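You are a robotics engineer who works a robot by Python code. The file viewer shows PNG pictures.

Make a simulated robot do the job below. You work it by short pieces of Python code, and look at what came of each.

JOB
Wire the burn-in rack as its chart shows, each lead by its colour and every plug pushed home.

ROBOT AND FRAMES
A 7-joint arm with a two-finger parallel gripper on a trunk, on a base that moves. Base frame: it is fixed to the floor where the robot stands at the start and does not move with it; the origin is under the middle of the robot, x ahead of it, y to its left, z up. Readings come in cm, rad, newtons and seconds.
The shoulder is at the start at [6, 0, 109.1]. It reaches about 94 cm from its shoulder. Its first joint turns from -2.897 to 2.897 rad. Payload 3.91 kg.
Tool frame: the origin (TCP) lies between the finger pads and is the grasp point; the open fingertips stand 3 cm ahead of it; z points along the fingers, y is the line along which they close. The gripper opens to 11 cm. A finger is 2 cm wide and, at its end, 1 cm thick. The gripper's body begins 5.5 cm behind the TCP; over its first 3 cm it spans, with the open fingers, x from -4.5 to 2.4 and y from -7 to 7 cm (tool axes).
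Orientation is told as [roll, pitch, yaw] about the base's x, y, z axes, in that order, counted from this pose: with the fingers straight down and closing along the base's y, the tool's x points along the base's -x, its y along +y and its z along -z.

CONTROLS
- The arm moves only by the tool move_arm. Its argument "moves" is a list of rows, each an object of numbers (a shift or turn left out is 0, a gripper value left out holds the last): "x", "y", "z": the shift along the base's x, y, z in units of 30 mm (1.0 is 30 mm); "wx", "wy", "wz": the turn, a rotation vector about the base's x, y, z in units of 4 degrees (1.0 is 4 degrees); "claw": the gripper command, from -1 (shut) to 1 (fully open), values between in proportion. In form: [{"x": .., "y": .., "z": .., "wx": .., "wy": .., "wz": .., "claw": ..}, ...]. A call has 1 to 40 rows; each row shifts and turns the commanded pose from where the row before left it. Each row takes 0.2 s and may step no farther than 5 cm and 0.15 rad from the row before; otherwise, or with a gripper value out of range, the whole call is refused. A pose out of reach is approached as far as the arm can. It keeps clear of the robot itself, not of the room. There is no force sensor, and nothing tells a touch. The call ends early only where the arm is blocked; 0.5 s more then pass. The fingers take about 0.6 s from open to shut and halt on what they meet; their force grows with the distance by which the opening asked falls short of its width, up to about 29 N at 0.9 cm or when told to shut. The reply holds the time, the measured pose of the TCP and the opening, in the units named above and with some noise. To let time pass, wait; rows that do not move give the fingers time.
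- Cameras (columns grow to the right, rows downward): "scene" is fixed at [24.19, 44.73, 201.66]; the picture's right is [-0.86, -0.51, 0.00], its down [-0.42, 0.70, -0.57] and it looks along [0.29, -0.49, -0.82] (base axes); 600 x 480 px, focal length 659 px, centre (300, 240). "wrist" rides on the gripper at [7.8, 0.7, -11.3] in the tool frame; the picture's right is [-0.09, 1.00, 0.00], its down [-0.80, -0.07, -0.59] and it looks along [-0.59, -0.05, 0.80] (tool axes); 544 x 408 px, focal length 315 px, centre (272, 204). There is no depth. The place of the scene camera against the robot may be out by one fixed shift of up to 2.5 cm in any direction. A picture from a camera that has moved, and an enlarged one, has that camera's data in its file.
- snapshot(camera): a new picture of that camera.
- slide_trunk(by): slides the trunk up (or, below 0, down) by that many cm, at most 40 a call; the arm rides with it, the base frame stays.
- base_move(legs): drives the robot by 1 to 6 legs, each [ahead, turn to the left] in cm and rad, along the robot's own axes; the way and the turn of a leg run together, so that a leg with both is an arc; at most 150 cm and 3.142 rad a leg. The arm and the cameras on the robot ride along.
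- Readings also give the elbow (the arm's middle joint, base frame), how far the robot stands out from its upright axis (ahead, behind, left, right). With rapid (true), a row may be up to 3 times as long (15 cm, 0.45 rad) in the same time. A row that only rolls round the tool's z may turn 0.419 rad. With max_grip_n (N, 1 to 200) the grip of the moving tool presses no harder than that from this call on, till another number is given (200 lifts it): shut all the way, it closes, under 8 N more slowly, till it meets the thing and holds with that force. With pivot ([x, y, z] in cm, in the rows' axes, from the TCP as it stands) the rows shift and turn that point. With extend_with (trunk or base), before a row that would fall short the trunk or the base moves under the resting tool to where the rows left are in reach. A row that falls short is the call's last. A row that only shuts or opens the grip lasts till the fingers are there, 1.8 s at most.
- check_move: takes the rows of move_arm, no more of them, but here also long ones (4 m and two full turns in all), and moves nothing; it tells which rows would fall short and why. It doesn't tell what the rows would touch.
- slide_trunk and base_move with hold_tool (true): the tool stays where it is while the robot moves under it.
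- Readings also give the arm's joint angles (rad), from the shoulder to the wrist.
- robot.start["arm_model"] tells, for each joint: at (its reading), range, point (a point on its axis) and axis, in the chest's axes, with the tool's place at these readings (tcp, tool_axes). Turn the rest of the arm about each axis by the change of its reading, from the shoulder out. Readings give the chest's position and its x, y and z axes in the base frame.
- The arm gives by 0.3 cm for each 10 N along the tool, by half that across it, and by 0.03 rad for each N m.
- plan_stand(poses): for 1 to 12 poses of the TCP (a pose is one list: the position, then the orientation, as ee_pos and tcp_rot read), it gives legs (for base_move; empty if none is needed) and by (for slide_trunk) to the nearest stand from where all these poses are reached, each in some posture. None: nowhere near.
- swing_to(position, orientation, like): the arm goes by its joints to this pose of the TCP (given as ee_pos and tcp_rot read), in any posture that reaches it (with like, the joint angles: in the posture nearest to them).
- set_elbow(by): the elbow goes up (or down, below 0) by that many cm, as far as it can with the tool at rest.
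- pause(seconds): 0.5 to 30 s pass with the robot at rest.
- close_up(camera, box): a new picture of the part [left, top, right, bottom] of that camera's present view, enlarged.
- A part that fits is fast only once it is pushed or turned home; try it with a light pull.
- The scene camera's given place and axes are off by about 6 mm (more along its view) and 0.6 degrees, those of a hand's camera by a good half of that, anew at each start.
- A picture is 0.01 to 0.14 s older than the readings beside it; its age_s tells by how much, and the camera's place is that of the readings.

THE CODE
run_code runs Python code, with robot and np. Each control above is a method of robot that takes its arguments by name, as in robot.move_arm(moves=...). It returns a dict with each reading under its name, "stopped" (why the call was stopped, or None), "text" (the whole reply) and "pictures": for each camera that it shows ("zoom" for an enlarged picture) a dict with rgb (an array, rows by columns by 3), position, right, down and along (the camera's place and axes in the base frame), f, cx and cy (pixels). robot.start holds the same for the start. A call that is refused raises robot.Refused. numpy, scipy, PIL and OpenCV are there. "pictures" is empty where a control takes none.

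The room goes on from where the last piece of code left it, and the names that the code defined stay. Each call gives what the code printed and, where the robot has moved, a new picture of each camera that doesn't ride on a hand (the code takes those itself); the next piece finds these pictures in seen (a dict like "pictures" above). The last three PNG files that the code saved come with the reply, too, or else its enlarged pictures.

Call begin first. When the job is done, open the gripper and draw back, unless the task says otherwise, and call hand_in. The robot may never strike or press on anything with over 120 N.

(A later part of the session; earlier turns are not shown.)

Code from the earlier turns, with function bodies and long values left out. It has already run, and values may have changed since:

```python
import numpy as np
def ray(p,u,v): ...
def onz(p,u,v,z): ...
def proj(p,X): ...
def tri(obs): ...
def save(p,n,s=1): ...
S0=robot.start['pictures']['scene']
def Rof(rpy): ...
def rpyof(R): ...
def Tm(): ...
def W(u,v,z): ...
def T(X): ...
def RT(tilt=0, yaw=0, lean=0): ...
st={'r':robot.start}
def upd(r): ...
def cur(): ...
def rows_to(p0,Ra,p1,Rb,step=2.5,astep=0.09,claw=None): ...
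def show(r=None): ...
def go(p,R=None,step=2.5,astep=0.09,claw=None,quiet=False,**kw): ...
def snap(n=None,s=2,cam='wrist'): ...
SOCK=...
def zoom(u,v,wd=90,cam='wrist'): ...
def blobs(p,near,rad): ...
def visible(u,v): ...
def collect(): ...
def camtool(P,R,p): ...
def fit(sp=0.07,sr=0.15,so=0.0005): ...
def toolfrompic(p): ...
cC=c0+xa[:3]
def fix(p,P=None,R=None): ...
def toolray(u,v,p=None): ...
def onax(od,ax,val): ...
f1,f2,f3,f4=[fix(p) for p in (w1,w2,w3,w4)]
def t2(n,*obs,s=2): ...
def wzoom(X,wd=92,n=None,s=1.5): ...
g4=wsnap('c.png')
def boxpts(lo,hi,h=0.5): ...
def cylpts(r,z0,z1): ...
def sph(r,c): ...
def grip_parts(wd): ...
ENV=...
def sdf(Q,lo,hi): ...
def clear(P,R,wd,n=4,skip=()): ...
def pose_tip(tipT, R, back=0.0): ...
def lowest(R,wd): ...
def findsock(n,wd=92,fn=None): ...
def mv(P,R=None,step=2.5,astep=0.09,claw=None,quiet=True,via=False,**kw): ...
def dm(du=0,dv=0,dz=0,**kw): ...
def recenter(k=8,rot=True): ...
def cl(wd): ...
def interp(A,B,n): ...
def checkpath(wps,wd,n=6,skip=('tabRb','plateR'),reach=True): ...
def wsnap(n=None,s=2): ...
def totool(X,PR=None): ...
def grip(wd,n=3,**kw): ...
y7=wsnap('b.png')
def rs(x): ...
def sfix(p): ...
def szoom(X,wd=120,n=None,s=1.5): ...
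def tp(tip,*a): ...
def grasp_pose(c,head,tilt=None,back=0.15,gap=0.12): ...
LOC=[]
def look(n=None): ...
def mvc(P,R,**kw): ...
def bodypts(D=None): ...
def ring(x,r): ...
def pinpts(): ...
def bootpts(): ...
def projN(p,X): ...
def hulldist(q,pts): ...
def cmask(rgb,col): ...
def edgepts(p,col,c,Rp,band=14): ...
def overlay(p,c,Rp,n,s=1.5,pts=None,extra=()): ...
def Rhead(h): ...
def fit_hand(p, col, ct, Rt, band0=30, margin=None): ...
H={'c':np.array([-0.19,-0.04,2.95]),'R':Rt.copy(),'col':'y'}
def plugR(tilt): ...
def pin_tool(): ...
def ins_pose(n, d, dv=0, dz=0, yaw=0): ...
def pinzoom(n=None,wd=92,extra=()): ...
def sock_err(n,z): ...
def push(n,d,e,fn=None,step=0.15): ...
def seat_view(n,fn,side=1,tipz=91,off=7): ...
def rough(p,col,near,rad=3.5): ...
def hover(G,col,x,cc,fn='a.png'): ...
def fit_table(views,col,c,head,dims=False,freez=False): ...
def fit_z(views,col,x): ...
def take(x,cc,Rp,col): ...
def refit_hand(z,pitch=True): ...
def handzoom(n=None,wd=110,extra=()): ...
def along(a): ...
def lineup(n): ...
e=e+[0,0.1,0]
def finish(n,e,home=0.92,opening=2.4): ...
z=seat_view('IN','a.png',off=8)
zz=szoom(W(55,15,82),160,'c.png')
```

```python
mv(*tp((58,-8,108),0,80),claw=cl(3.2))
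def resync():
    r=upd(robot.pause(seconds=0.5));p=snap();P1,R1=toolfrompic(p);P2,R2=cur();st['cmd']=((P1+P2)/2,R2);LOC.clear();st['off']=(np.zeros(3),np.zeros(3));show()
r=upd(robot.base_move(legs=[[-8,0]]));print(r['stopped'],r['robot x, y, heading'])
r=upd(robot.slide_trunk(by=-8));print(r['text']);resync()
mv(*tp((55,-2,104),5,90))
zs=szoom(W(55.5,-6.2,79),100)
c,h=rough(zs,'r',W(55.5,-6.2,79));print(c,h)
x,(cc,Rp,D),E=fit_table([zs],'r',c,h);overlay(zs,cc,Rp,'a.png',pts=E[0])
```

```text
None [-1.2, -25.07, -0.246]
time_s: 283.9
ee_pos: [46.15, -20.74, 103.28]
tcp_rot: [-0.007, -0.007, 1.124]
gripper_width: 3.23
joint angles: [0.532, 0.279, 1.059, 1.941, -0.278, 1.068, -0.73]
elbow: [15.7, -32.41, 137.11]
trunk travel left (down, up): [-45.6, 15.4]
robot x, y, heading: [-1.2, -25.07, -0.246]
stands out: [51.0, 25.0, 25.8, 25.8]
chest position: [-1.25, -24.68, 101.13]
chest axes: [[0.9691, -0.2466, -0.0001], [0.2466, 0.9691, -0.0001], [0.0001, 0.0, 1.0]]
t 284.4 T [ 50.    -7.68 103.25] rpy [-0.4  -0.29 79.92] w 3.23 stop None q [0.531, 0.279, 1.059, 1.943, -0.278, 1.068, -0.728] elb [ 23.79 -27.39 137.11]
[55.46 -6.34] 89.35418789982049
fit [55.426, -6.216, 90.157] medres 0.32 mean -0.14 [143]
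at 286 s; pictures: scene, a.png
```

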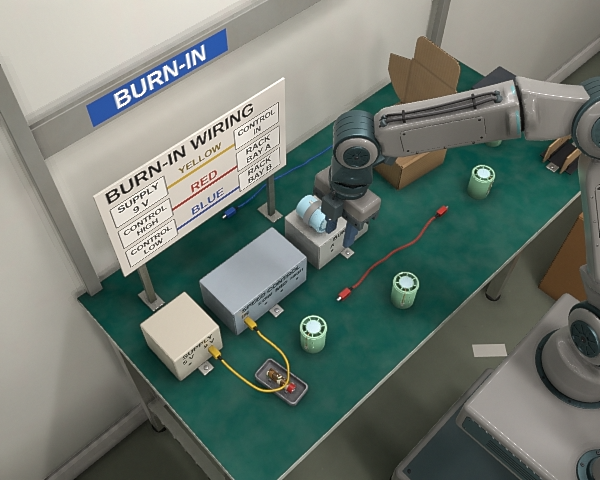

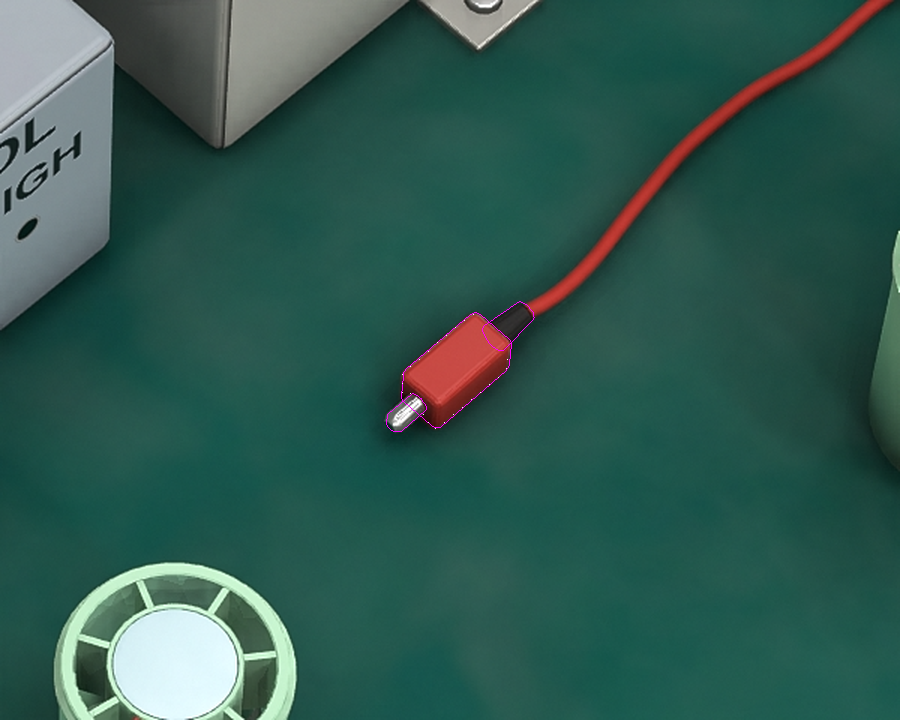

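```python
F1,e_=tri([(zz,683/1.5,221/1.5),(f3,911/2,87/2),(g4,799/2,342/2)]);print(T(F1),e_)
F2,e_=tri([(sfix(S0),406,282),(f4,1027/2,86/2),(y7,699/2,248/2)]);print(T(F2),e_)
print('r',np.linalg.norm(onz(zz,759/1.5,221/1.5,F1[2])-F1))
def sdf(Q,lo,hi):
    if isinstance(hi,float):
        q=np.c_[np.linalg.norm(Q[:,:2]-lo[:2],axis=1)-hi,Q[:,2]-lo[2]]
    else:
        c=(np.array(lo)+hi)/2;h=(np.array(hi)-lo)/2;q=np.abs(Q-c)-h
    return np.linalg.norm(np.maximum(q,0),axis=1)+np.minimum(q.max(1),0)
ENV['fan1']=(T(F1)+[0,0,0.2],2.7);ENV['fan2']=(T(F2)+[0,0,0.2],2.7)
for n in ('9V','IN'): v=T(SOCK[n])[1];ENV['p'+n]=([58,v-0.7,81],[63.8,v+0.7,82.8])
G=grasp_pose(x[:2],x[2],gap=0.2)
checkpath([(G[0]+[0,0,12],G[1]),(G[0]+[0,0,5],G[1]),G],3.2)
mv(G[0]+[0,0,12],G[1],quiet=False)
x,cc,Rp=hover(G,'r',x,cc)
fit_z([wzoom(cc,110),zs],'r',x)
```

```text
[52.21  6.42 85.05] [array([-0.2,  0.4]), array([2. , 0.6]), array([-1.5, -0.3])]
[ 46.39 -14.73  84.8 ] [array([0.8, 0.3]), array([ 0.2, -0.4]), array([-1. ,  0.7])]
r 2.673579985815966
[55.43 -7.39 93.5 ] [(6.67, 'fing', 'rack'), (7.26, 'body', 'fanA'), (8.06, 'fing', 'fanA')]
[55.43 -7.39 86.5 ] [(4.9, 'body', 'rack'), (5.16, 'body', 'fanA'), (5.33, 'fing', 'rack')]
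[55.43 -7.39 81.5 ] [(2.26, 'body', 'fan2'), (2.96, 'body', 'rack'), (5.16, 'body', 'fanA')]
every row is in reach
tcp [55.43 -7.39 93.5 ] err [-0.09  0.1  -0.15 -0.    0.11 -0.12] w 3.23 q [0.618, 0.632, 1.065, 1.977, -0.323, 0.728, -1.0] elb [ 33.09 -34.91 130.92]
look n 1 this [ 0.06 -0.04 -0.13] mean [ 0.06 -0.04 -0.13] [-0.02  0.08 -0.12]
look n 2 this [ 0.05 -0.02 -0.04] mean [ 0.06 -0.03 -0.09] [-0.02  0.17 -0.14]
tcp [55.37 -7.36 83.49] err [-0.02 -0.01  0.08 -0.02  0.27 -0.26] w 3.23 q [0.475, 0.777, 0.859, 2.028, -0.461, 0.508, -0.956] elb [ 38.26 -34.15 126.39]
look n 3 this [ 0.04  0.02 -0.03] mean [ 0.05 -0.01 -0.07] [-0.04  0.21 -0.18]
fit [55.592, -6.245, 89.815] medres 0.67 mean -0.83 [574]
fitz [55.59, -6.245, 90.187, 0.017, 0.985] 0.47
at 291 s; pictures: scene, b.png, a.png
```

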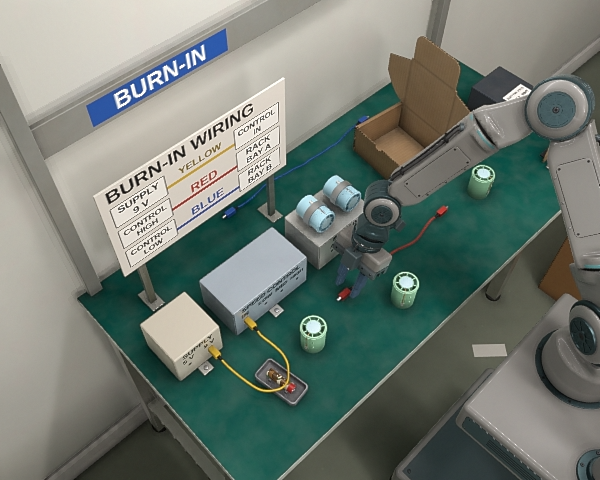

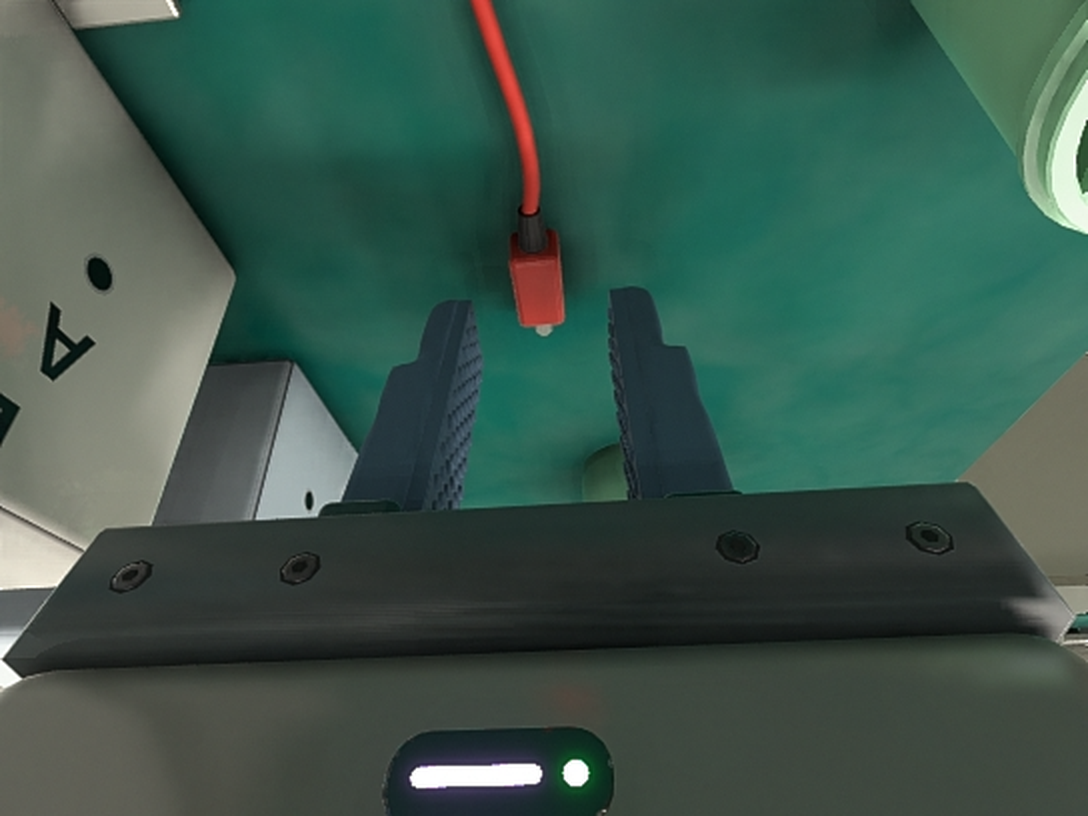

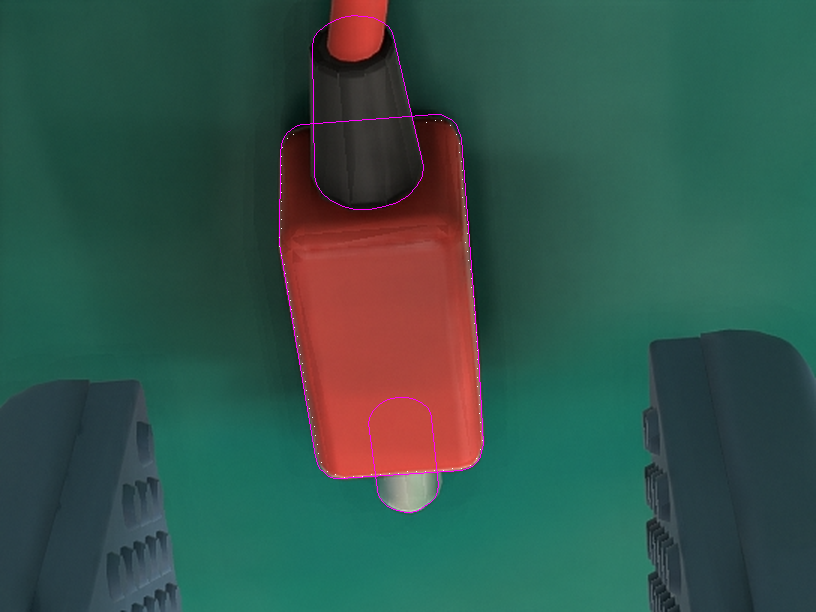

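```python
take(x,cc,Rp,'r')
A=ins_pose('HIGH',3.0,0,0.5)
wp=[tp((55.6,-6,84),20,85),tp((57,-3,86),20,40),(A[0]+[0,0,1.5],A[1]),A]
checkpath(wp,1.2,n=5)
for B in wp: mv(*B,step=1,astep=0.06)
show()
look();z=handzoom('c.png',130,[SOCK['HIGH']]);refit_hand(z);refit_hand(z,False)
```

```text
look n 3 this [ 0.01  0.08 -0.02] mean [ 0.04  0.03 -0.03] [-0.05  0.29 -0.12]
tcp [55.55 -7.45 81.53] err [-0.02 -0.13 -0.05  0.29  0.08  0.16] w 3.23 q [0.452, 0.812, 0.82, 2.028, -0.487, 0.463, -0.955] elb [ 39.06 -33.82 125.24]
look n 4 this [-0.01 -0.13 -0.06] mean [ 0.02 -0.01 -0.04] [ 0.03  0.24 -0.05]
fit [55.529, -6.295, 89.291] medres 1.58 mean -1.68 [571]
in tool [-0.16  0.05  2.94] [ 0.06  0.08 -0.59]
grip 1.93 None [-0.02 -0.13 -0.06]
grip 1.26 None [ 0.   -0.12 -0.08]
grip 1.22 None [-0.02 -0.13 -0.09]
look n 5 this [-0.01 -0.12 -0.1 ] mean [ 0.02 -0.03 -0.05] [ 0.08  0.2  -0.01]
[55.51 -7.02 86.82] [(2.93, 'body', 'fan2'), (2.95, 'body', 'rack'), (5.12, 'body', 'fanA')]
[56.21 -3.66 88.82] [(5.08, 'fing', 'ctl'), (5.09, 'body', 'fanA'), (5.86, 'fing', 'rack')]
[57.42 -0.08 86.73] [(3.65, 'fing', 'fan1'), (4.41, 'fing', 'ctl'), (5.87, 'fing', 'rack')]
[57.42 -0.08 85.23] [(3.29, 'fing', 'fan1'), (4.38, 'body', 'fan1'), (4.41, 'fing', 'ctl')]
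every row is in reach
t 303.8 T [57.43 -0.06 85.11] rpy [ -0.23 -20.11   0.11] w 1.22 stop None q [-0.705, 0.564, -0.213, 2.0, -0.25, 0.3, 0.789] elb [ 29.2   -8.96 131.19]
look n 1 this [ 0.01  0.01 -0.15] mean [ 0.01  0.01 -0.15] [-0.19 -0.05 -0.01]
refit [-0.02  0.  ] 1.9 109 0.26
refit [-0.01  0.  ] 0.0 105 0.44
at 304 s; pictures: scene, a.png, b.png, c.png
```

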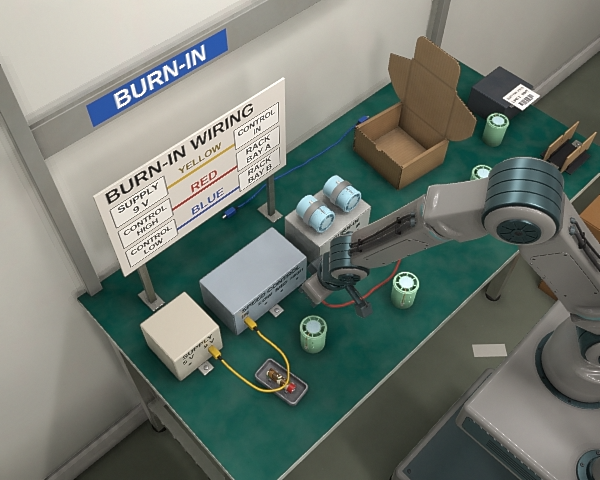

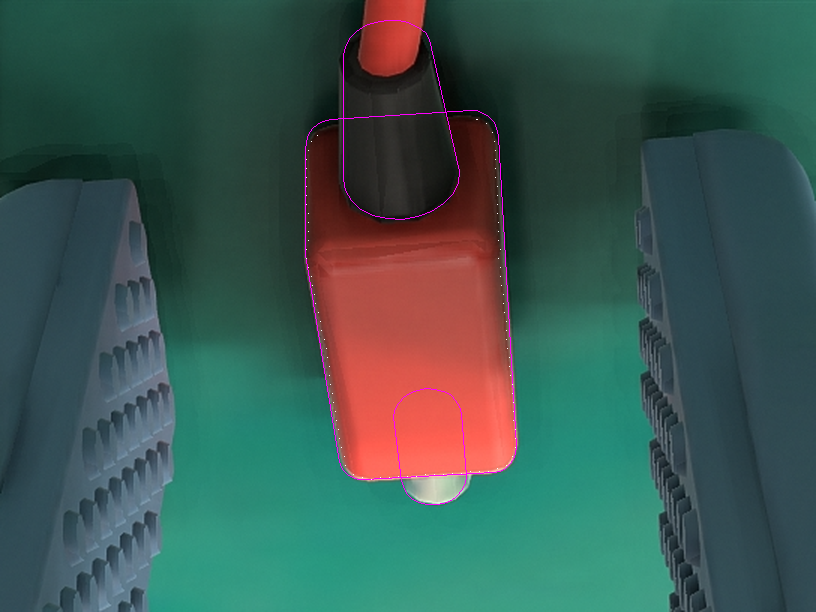

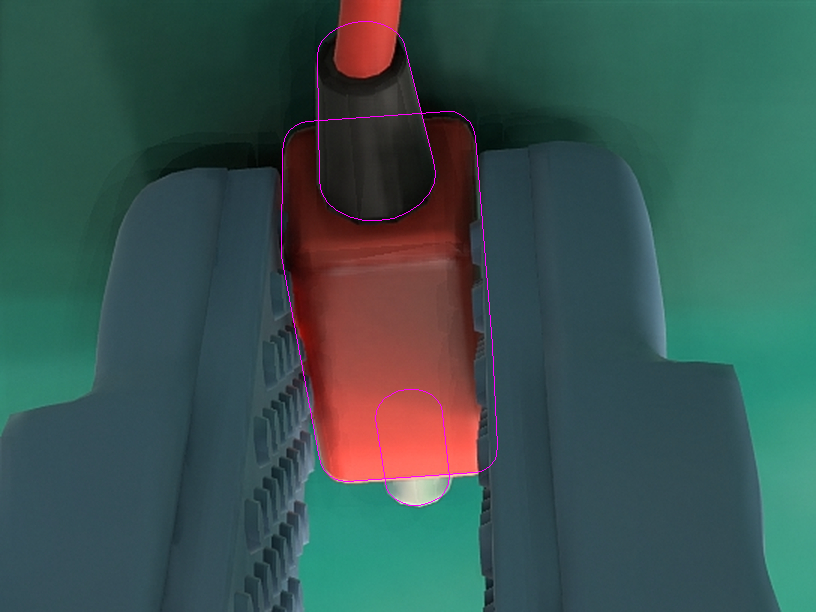

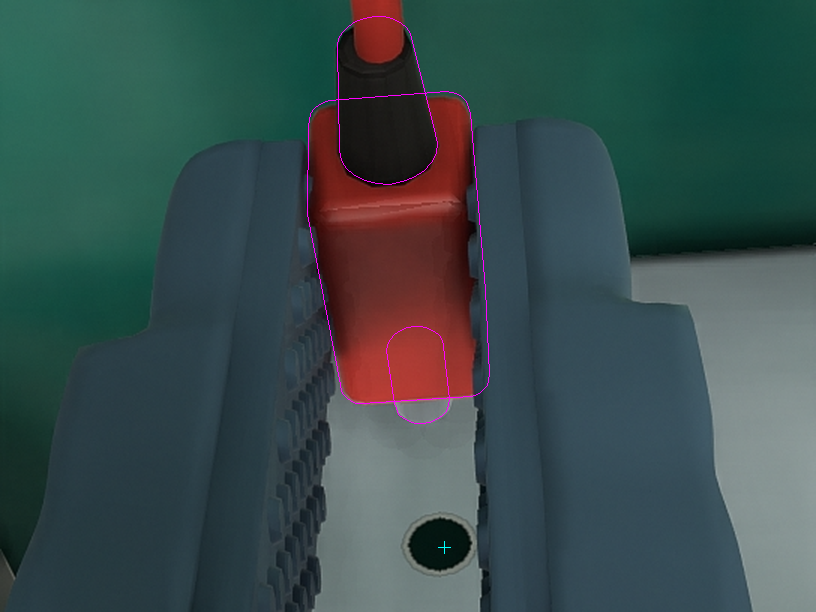

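```python
H['c'],H['R']=refit_hand(z,False);along(0.08);print(H['c'])
e=lineup('HIGH')
z=push('HIGH',-0.15,e,'b.png');z=push('HIGH',-0.5,e+[0,0,-0.04],'c.png')
```

```text
refit [-0.01  0.  ] 0.0 105 0.44
[-0.21 -0.04  3.01]
look n 2 this [ 0.06 -0.08  0.01] mean [ 0.03 -0.04 -0.07] [-0.26 -0.06 -0.02]
2.0 [ 0.   -0.01  0.01]
look n 3 this [ 0.03 -0.11 -0.06] mean [ 0.03 -0.06 -0.07] [-0.07 -0.08 -0.06]
1.5 [ 0.   -0.03  0.03]
look n 4 this [-0.04  0.06 -0.19] mean [ 0.02 -0.03 -0.1 ] [-0.12 -0.09 -0.06]
1.1 [ 0.   -0.05  0.03]
look n 5 this [ 0.07 -0.   -0.06] mean [ 0.03 -0.03 -0.09] [-0.16 -0.09 -0.06]
d -0.15 lag [-0.02  0.02  0.09] [-0.2   0.03 -0.07] pin-sock [ 0.13 -0.02  0.11] w 1.22
d -0.5 lag [-0.3  -0.02  0.01] [0.03 0.12 0.29] pin-sock [ 0.2  -0.03 -0.01] w 1.22
at 309 s; pictures: scene, a.png, b.png, c.png
```

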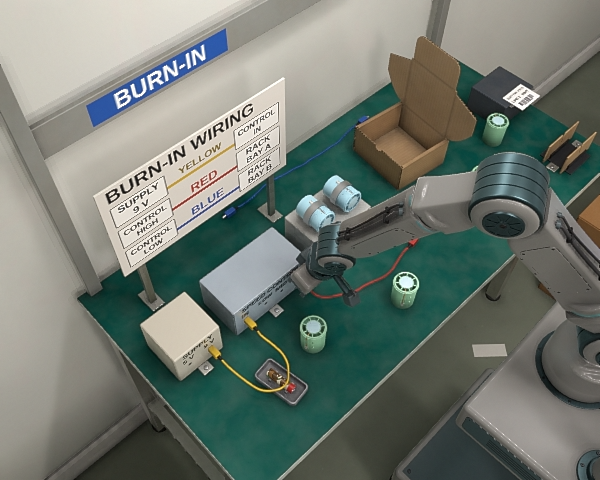

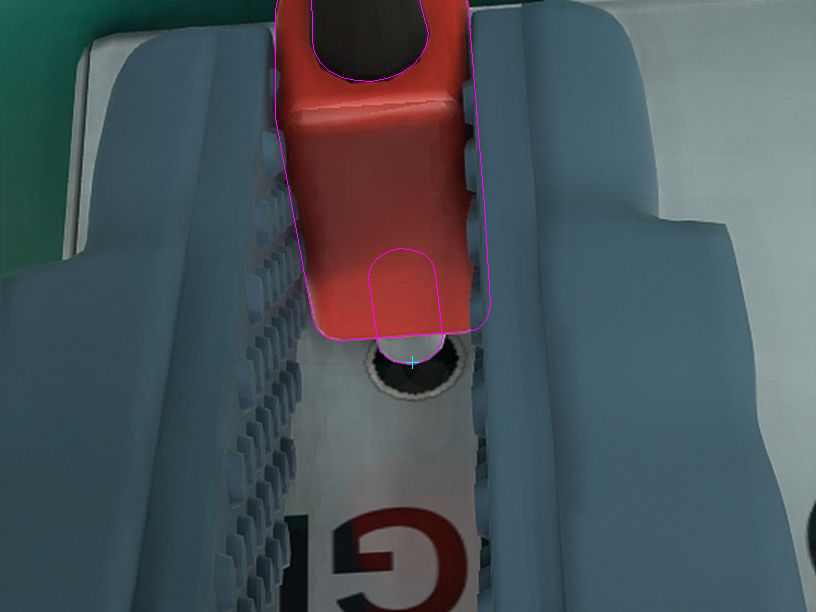

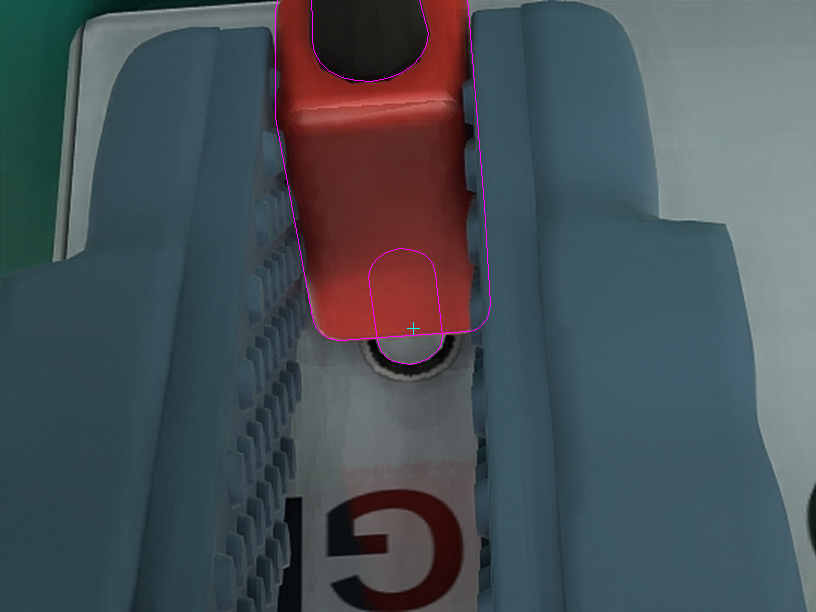

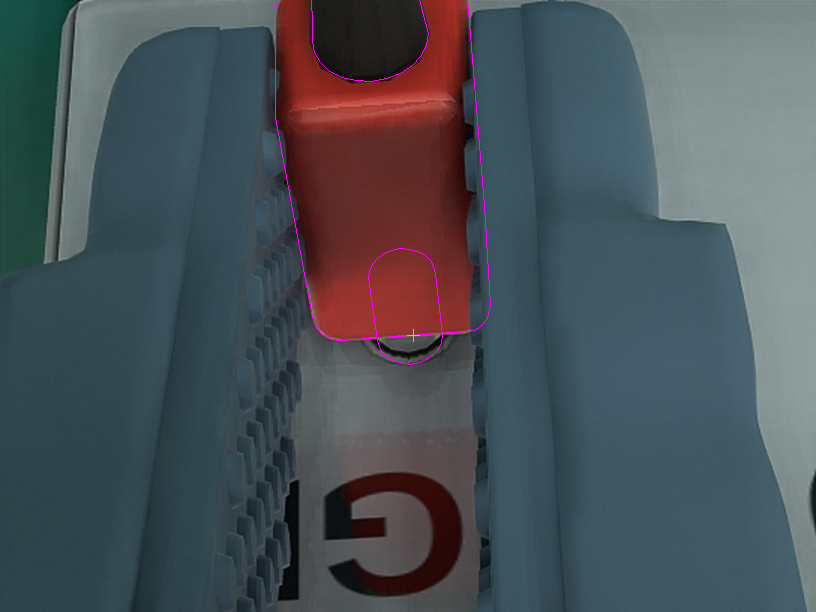

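```python
def drive(n,e):
    push(n,-0.9,e+[0,0,-0.08],None);push(n,-1.2,e+[0,0,-0.08],'a.png');push(n,-1.4,e+[0,0,-0.08],'b.png');push(n,-1.55,e+[0,0,-0.08],'c.png')
drive('HIGH',e)
```

```text
d -0.9 lag [-0.47 -0.01  0.11] [-0.01  0.35  0.31] pin-sock [ 0.42 -0.02  0.03] w 1.22
d -1.2 lag [-0.47 -0.09  0.15] [0.03 0.23 0.38] pin-sock [ 0.72 -0.09  0.08] w 1.22
d -1.4 lag [-0.51 -0.04  0.11] [0.01 0.27 0.37] pin-sock [ 0.88 -0.04  0.04] w 1.22
d -1.55 lag [-0.67  0.04  0.09] [-0.08  0.36  0.3 ] pin-sock [0.86 0.03 0.01] w 1.22
at 312 s; pictures: scene, a.png, b.png, c.png
```

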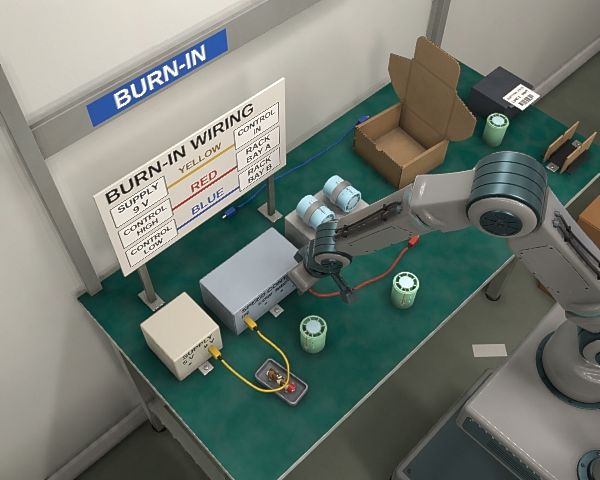

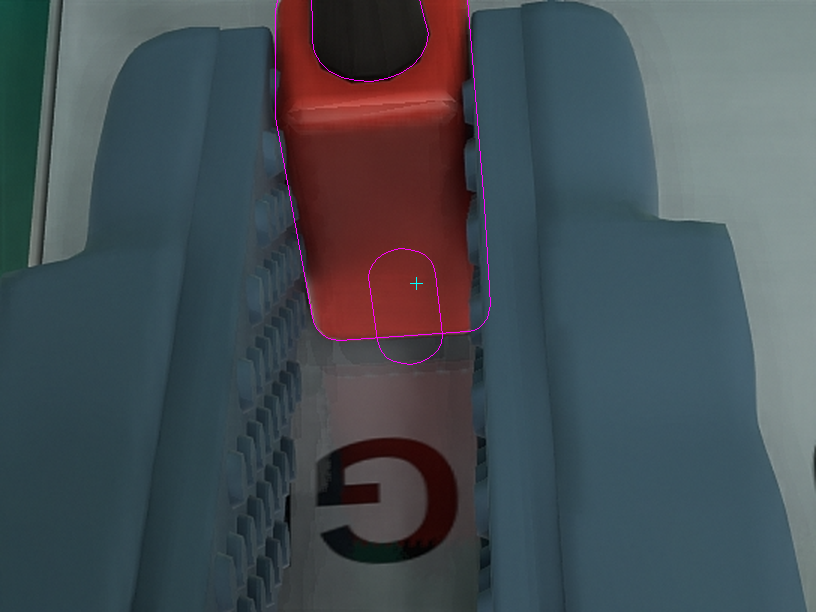

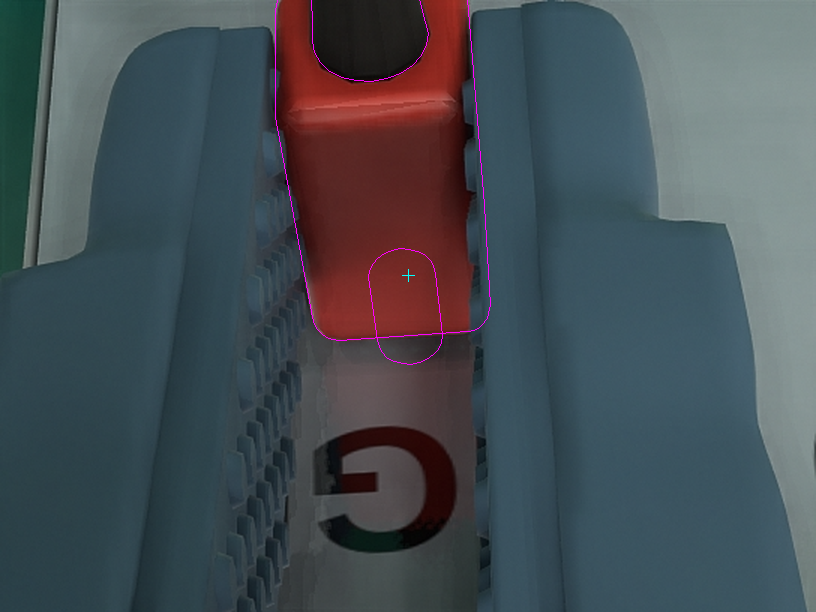

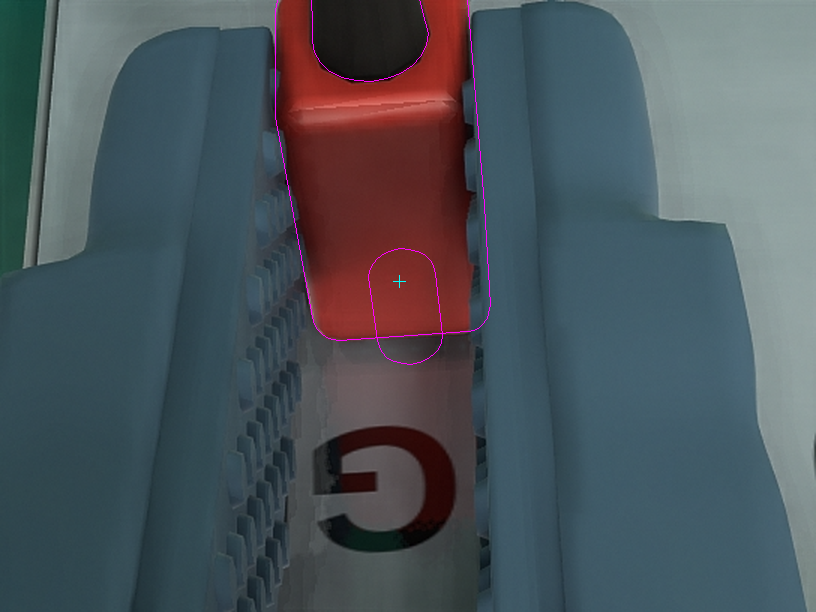

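```python
finish('HIGH',e,home=0.88)
v=T(SOCK['HIGH'])[1];ENV['pHIGH']=([58,v-0.7,81],[63.8,v+0.7,82.8])
mv(*tp((52,-12,104),10,-30),claw=cl(3.2))
zs=szoom(W(54,-29,79),100)
c,h=rough(zs,'r',W(54,-29,79));print(c,h)
x,(cc,Rp,D),E=fit_table([zs],'r',c,h);overlay(zs,cc,Rp,'a.png',pts=E[0])
G=grasp_pose(x[:2],x[2],gap=0.2)
checkpath([(G[0]+[0,0,14],G[1]),(G[0]+[0,0,5],G[1]),G],3.2)
```

```text
d -0.88 lag [-0.01  0.01  0.03] [0.09 0.08 0.33] pin-sock [0.87 0.   0.05] w 1.22
d -0.6799999999999999 lag [0.21 0.02 0.04] [ 0.26 -0.22  0.36] pin-sock [0.91 0.03 0.07] w 1.22
d -1.38 lag [-0.45 -0.    0.04] [-0.03  0.27  0.34] pin-sock [ 0.92 -0.01 -0.01] w 1.22
d -0.93 lag [-0.04  0.01 -0.03] [0.08 0.02 0.32] pin-sock [ 0.89  0.01 -0.01] w 1.22
grip 1.59 None [0.03 0.03 0.05]
grip 2.38 None [-0.06 -0.06  0.11]
[ 54.48 -27.67] -85.19653171044175
fit [54.413, -27.439, -82.956] medres 0.24 mean 0.03 [136]
[ 54.27 -26.27  95.5 ] [(9.41, 'fing', 'rack'), (9.88, 'fing', 'fanB'), (12.91, 'fing', 'fanA')]
[ 54.27 -26.27  86.5 ] [(6.11, 'body', 'rack'), (6.86, 'body', 'fanB'), (7.06, 'fing', 'rack')]
[ 54.27 -26.27  81.5 ] [(4.45, 'cam', 'fan2'), (4.51, 'body', 'rack'), (6.86, 'body', 'fanB')]
every row is in reach
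at 322 s; pictures: scene, a.png
```

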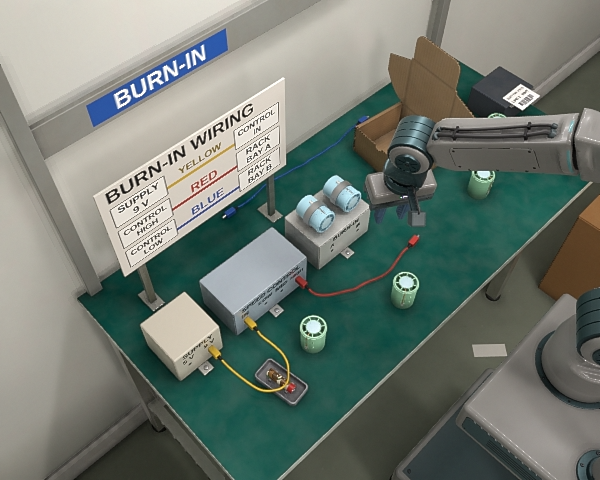

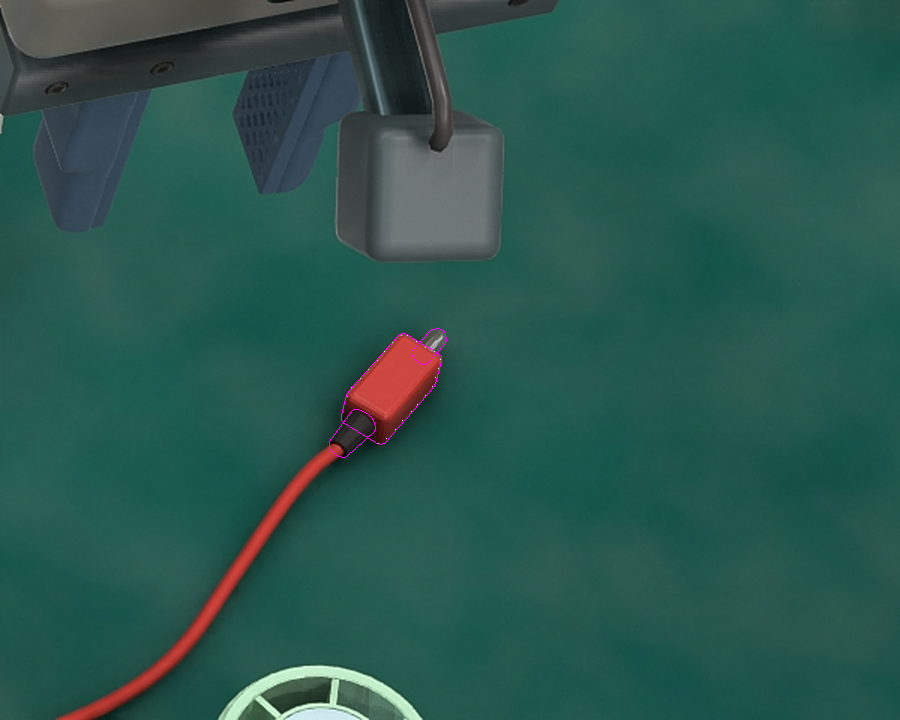

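```python
mv(G[0]+[0,0,14],G[1],quiet=False)
x,cc,Rp=hover(G,'r',x,cc,'c.png')
fit_z([wzoom(cc,110),zs],'r',x)
take(x,cc,Rp,'r')
```

```text
tcp [ 54.27 -26.27  95.5 ] err [ 0.03 -0.05  0.06 -0.23  0.03  0.02] w 3.19 q [-0.461, 0.312, -0.431, 2.051, -0.312, 0.81, 1.731] elb [ 25.46 -18.56 136.22]
look n 1 this [-0.1  -0.14  0.04] mean [-0.1  -0.14  0.04] [-0.34  0.01  0.27]
look n 2 this [-0.07  0.1  -0.01] mean [-0.09 -0.02  0.01] [-0.28  0.    0.17]
tcp [ 54.36 -26.25  83.39] err [ 0.09  0.04 -0.08 -0.21 -0.04 -0.11] w 3.19 q [-0.431, 0.574, -0.408, 2.119, -0.274, 0.499, 1.796] elb [ 33.31 -15.42 131.11]
look n 3 this [ 0.02 -0.01 -0.08] mean [-0.05 -0.02 -0.02] [-0.25 -0.01  0.08]
fit [54.324, -27.449, -83.196] medres 0.83 mean -0.83 [568]
fitz [54.317, -27.285, -82.905, 0.177, 0.974] 0.49
look n 3 this [-0.02 -0.05  0.06] mean [-0.02  0.01 -0.01] [-0.17  0.02  0.02]
tcp [ 54.21 -26.29  81.52] err [-0.02  0.06  0.2  -0.07  0.19  0.07] w 3.19 q [-0.429, 0.614, -0.407, 2.124, -0.269, 0.456, 1.806] elb [ 34.43 -14.67 130.15]
look n 4 this [0.   0.08 0.14] mean [-0.02  0.03  0.02] [-0.14  0.05  0.02]
fit [54.378, -27.345, -83.673] medres 1.38 mean -1.39 [578]
in tool [-0.09  0.06  2.96] [ 0.03 -0.03 -0.47]
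grip 1.85 None [-0.01  0.07  0.19]
grip 1.3 None [-0.06 -0.    0.09]
grip 1.19 None [-0.06 -0.    0.09]
look n 5 this [-0.02  0.03  0.06] mean [-0.02  0.03  0.03] [-0.13  0.07  0.03]
at 332 s; pictures: scene, c.png, a.png, b.png
```

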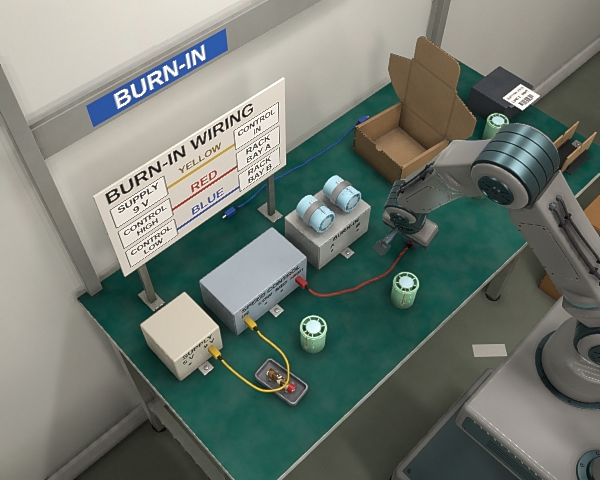

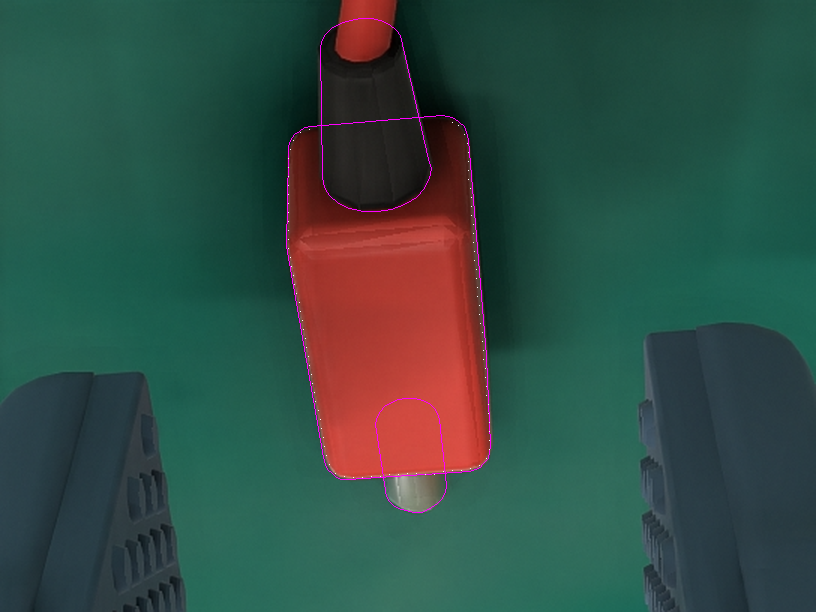

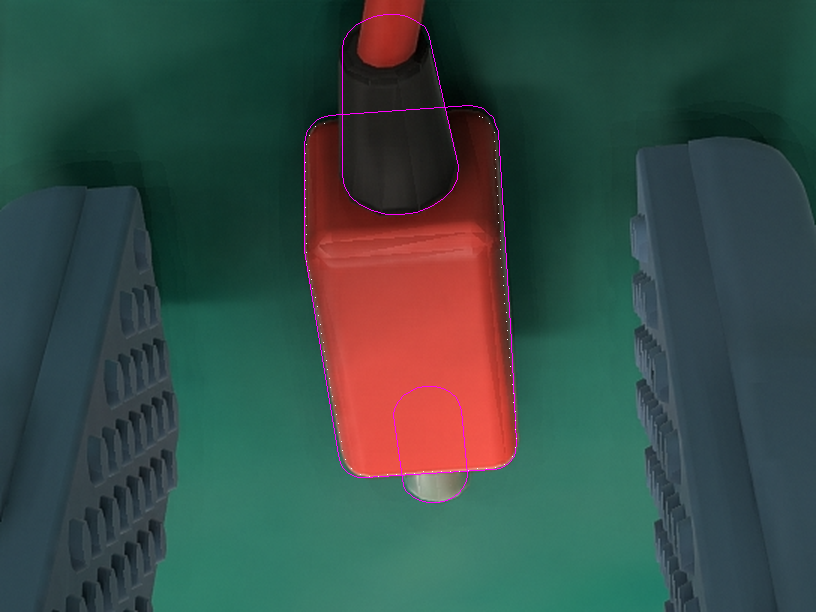

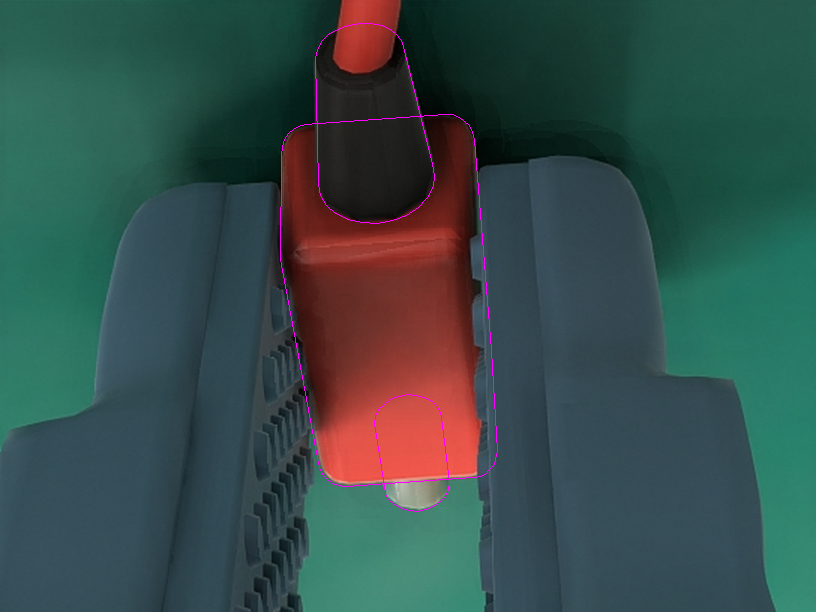

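```python
A=ins_pose('A',3.0,0,0.5)
wp=[tp((54.5,-24,86),20,-78),tp((55,-17,94),20,-45),tp((57,-10.6,94),20,0),(A[0]+[0,0,3],A[1]),A]
checkpath(wp,1.2,n=5)
for B in wp[:3]: mv(*B,step=1,astep=0.06)
zz=szoom(W(52,-7,82),160,'a.png')
for B in wp[3:]: mv(*B,step=1,astep=0.06)
show()
look('b.png');z=handzoom('c.png',130,[SOCK['A']]);refit_hand(z);refit_hand(z,False)
```

```text
[ 54.29 -23.    88.82] [(4.68, 'body', 'rack'), (5.51, 'body', 'fan2'), (6.6, 'body', 'fanB')]
[ 54.27 -16.27  96.82] [(7.44, 'fing', 'fan2'), (7.44, 'fing', 'rack'), (7.46, 'body', 'fanB')]
[ 55.97 -10.6   96.82] [(8.21, 'fing', 'fanA'), (9.04, 'fing', 'fanB')]
[ 57.5  -10.59  88.24] [(4.34, 'fing', 'rack'), (6.66, 'fing', 'fanA')]
[ 57.5  -10.59  85.24] [(4.34, 'fing', 'rack'), (6.23, 'body', 'fan2'), (6.35, 'block', 'fanA')]
every row is in reach
t 343.0 T [ 57.43 -10.57  85.26] rpy [ -0.23 -20.11   0.22] w 1.19 stop None q [-0.426, 0.478, -0.133, 2.15, -0.288, 0.194, 0.607] elb [ 30.48 -15.18 133.21]
look n 1 this [0.03 0.02 0.05] mean [0.03 0.02 0.05] [-0.2  -0.15  0.16]
refit [0. 0.] 1.8 107 0.3
refit [0.02 0.  ] 0.0 105 0.43
at 343 s; pictures: scene, a.png, b.png, c.png
```

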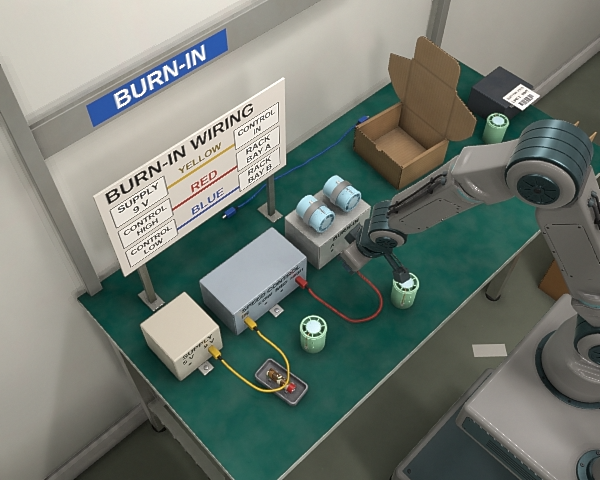

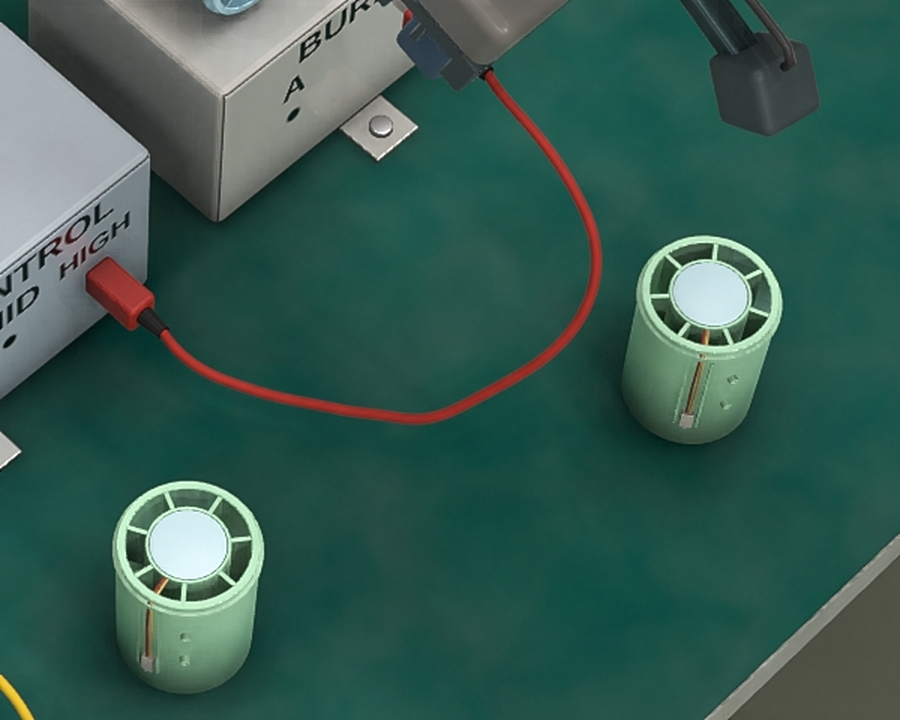

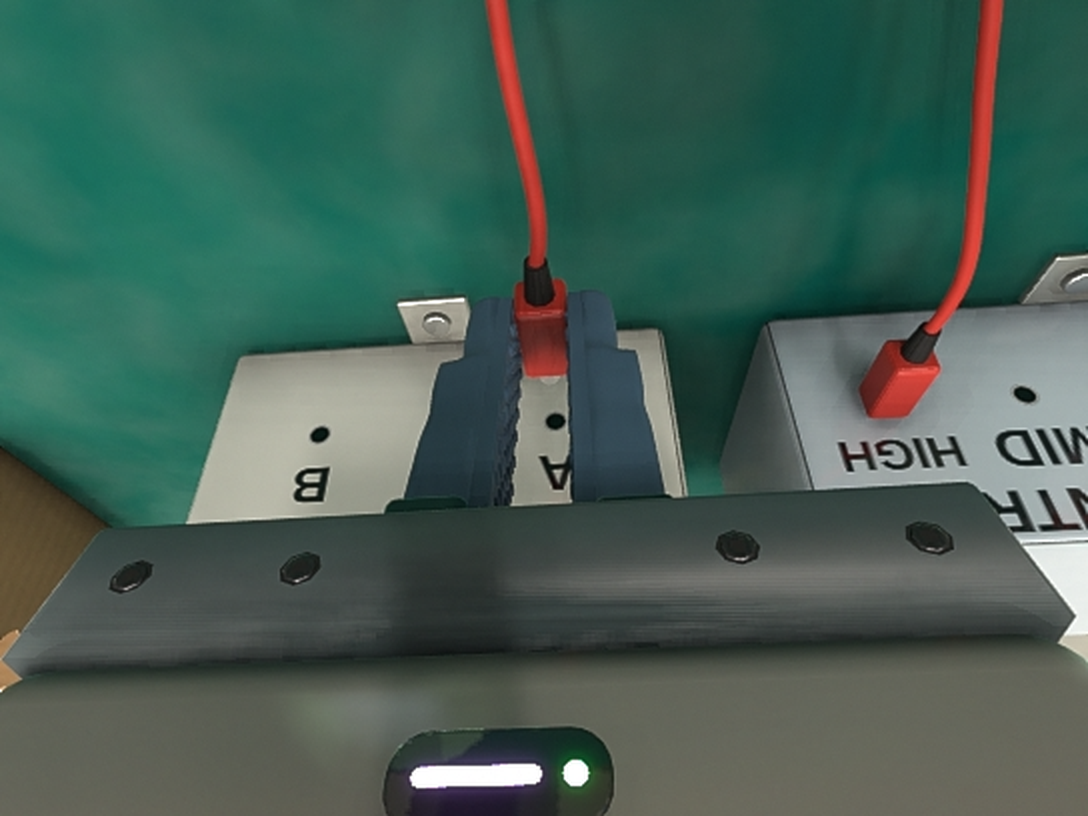

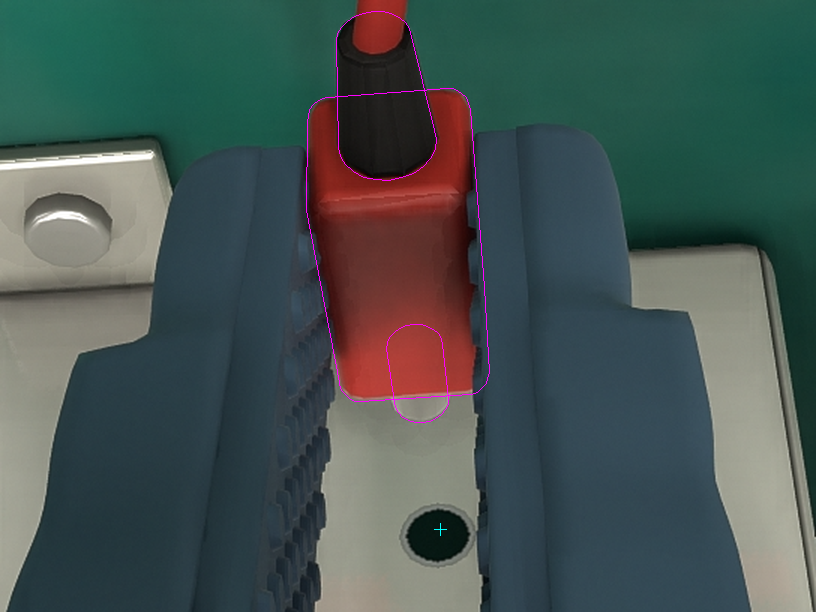

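```python
H['c'],H['R']=refit_hand(z,False);along(0.1);print(H['c'])
e=lineup('A')
z=push('A',-0.15,e,'b.png');z=push('A',-0.5,e+[0,0,-0.04],'c.png')
```

```text
refit [0.02 0.  ] 0.0 105 0.43
[-0.12 -0.05  3.05]
look n 2 this [ 0.13  0.06 -0.03] mean [0.08 0.04 0.01] [-0.31 -0.19  0.25]
2.0 [0.   0.01 0.05]
look n 3 this [0.03 0.03 0.03] mean [0.06 0.04 0.02] [-0.26 -0.11  0.15]
1.5 [ 0.   -0.06  0.05]
look n 4 this [0.11 0.05 0.06] mean [0.08 0.04 0.03] [-0.23 -0.05  0.06]
1.1 [ 0.   -0.02  0.07]
look n 5 this [0.04 0.07 0.2 ] mean [0.07 0.05 0.06] [-0.22 -0.05  0.04]
d -0.15 lag [-0.08  0.02  0.07] [ 0.03 -0.02 -0.11] pin-sock [ 0.07 -0.01  0.13] w 1.19
d -0.5 lag [-0.18  0.02  0.11] [ 0.02  0.12 -0.1 ] pin-sock [ 0.31 -0.01  0.12] w 1.19
at 348 s; pictures: scene, a.png, b.png, c.png
```

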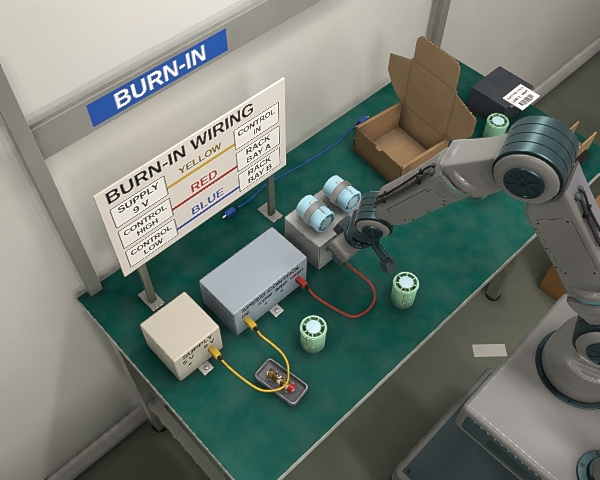

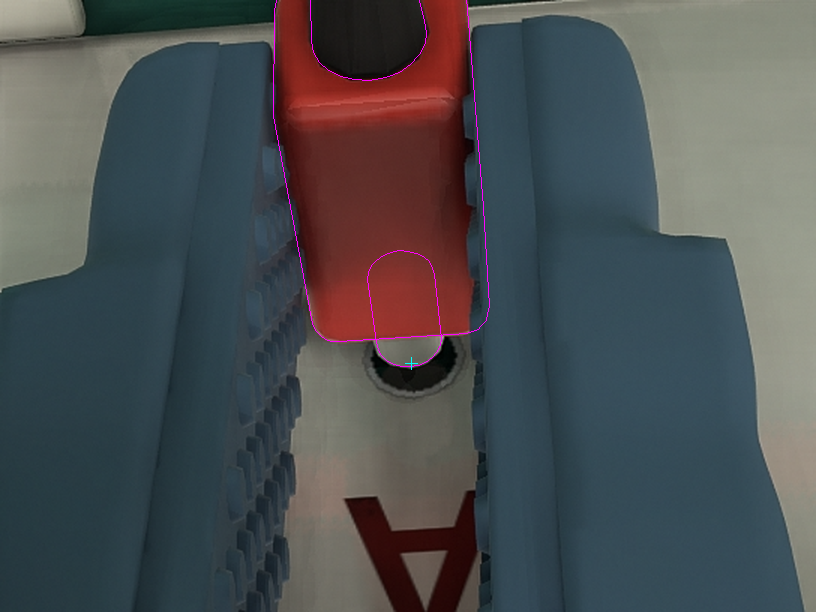

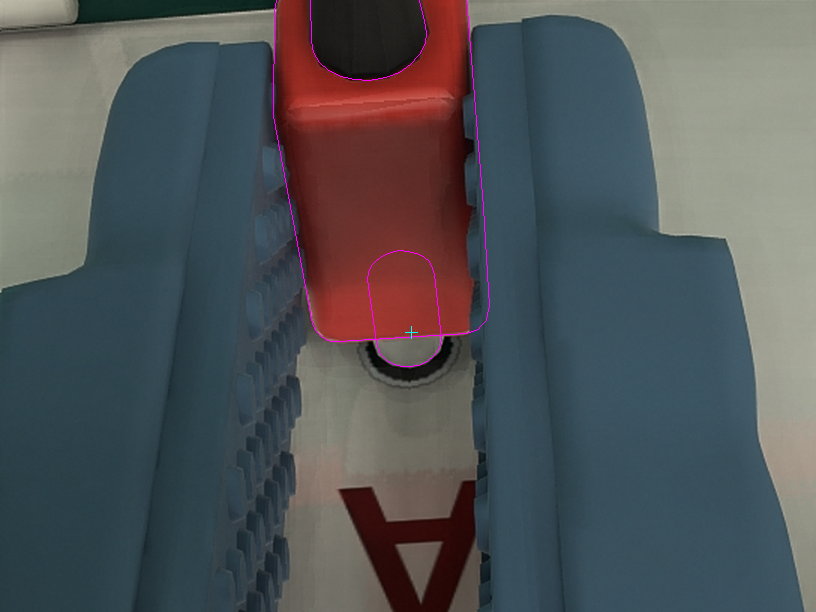

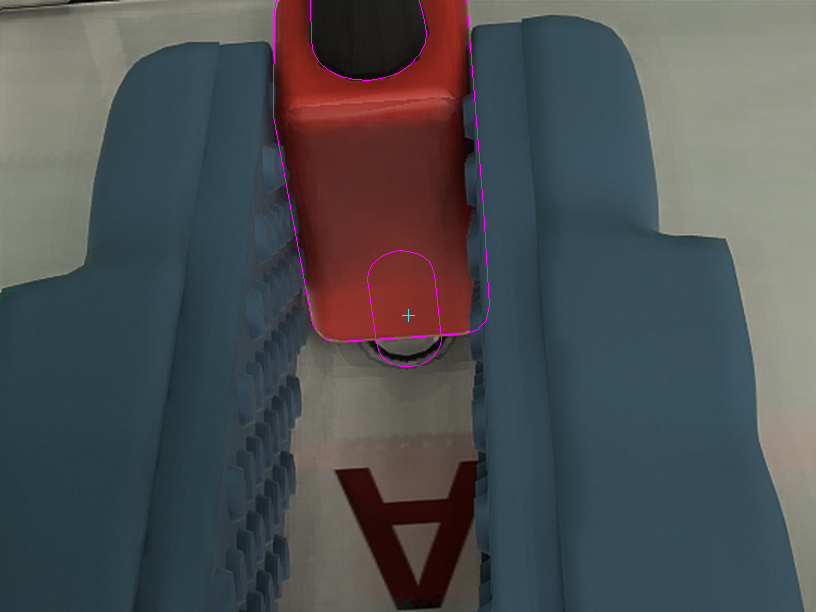

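```python
e=e+[0,0,0.04]
drive('A',e)
```

```text
d -0.9 lag [-0.46  0.08  0.08] [ 0.07  0.38 -0.01] pin-sock [0.42 0.05 0.07] w 1.19
d -1.2 lag [-0.41 -0.02  0.11] [0.12 0.4  0.03] pin-sock [ 0.77 -0.04  0.1 ] w 1.19
d -1.4 lag [-0.53  0.11  0.1 ] [0.07 0.44 0.04] pin-sock [0.85 0.09 0.09] w 1.19
d -1.55 lag [-0.63  0.1   0.1 ] [0.05 0.61 0.03] pin-sock [0.89 0.08 0.09] w 1.19
at 350 s; pictures: scene, a.png, b.png, c.png
```

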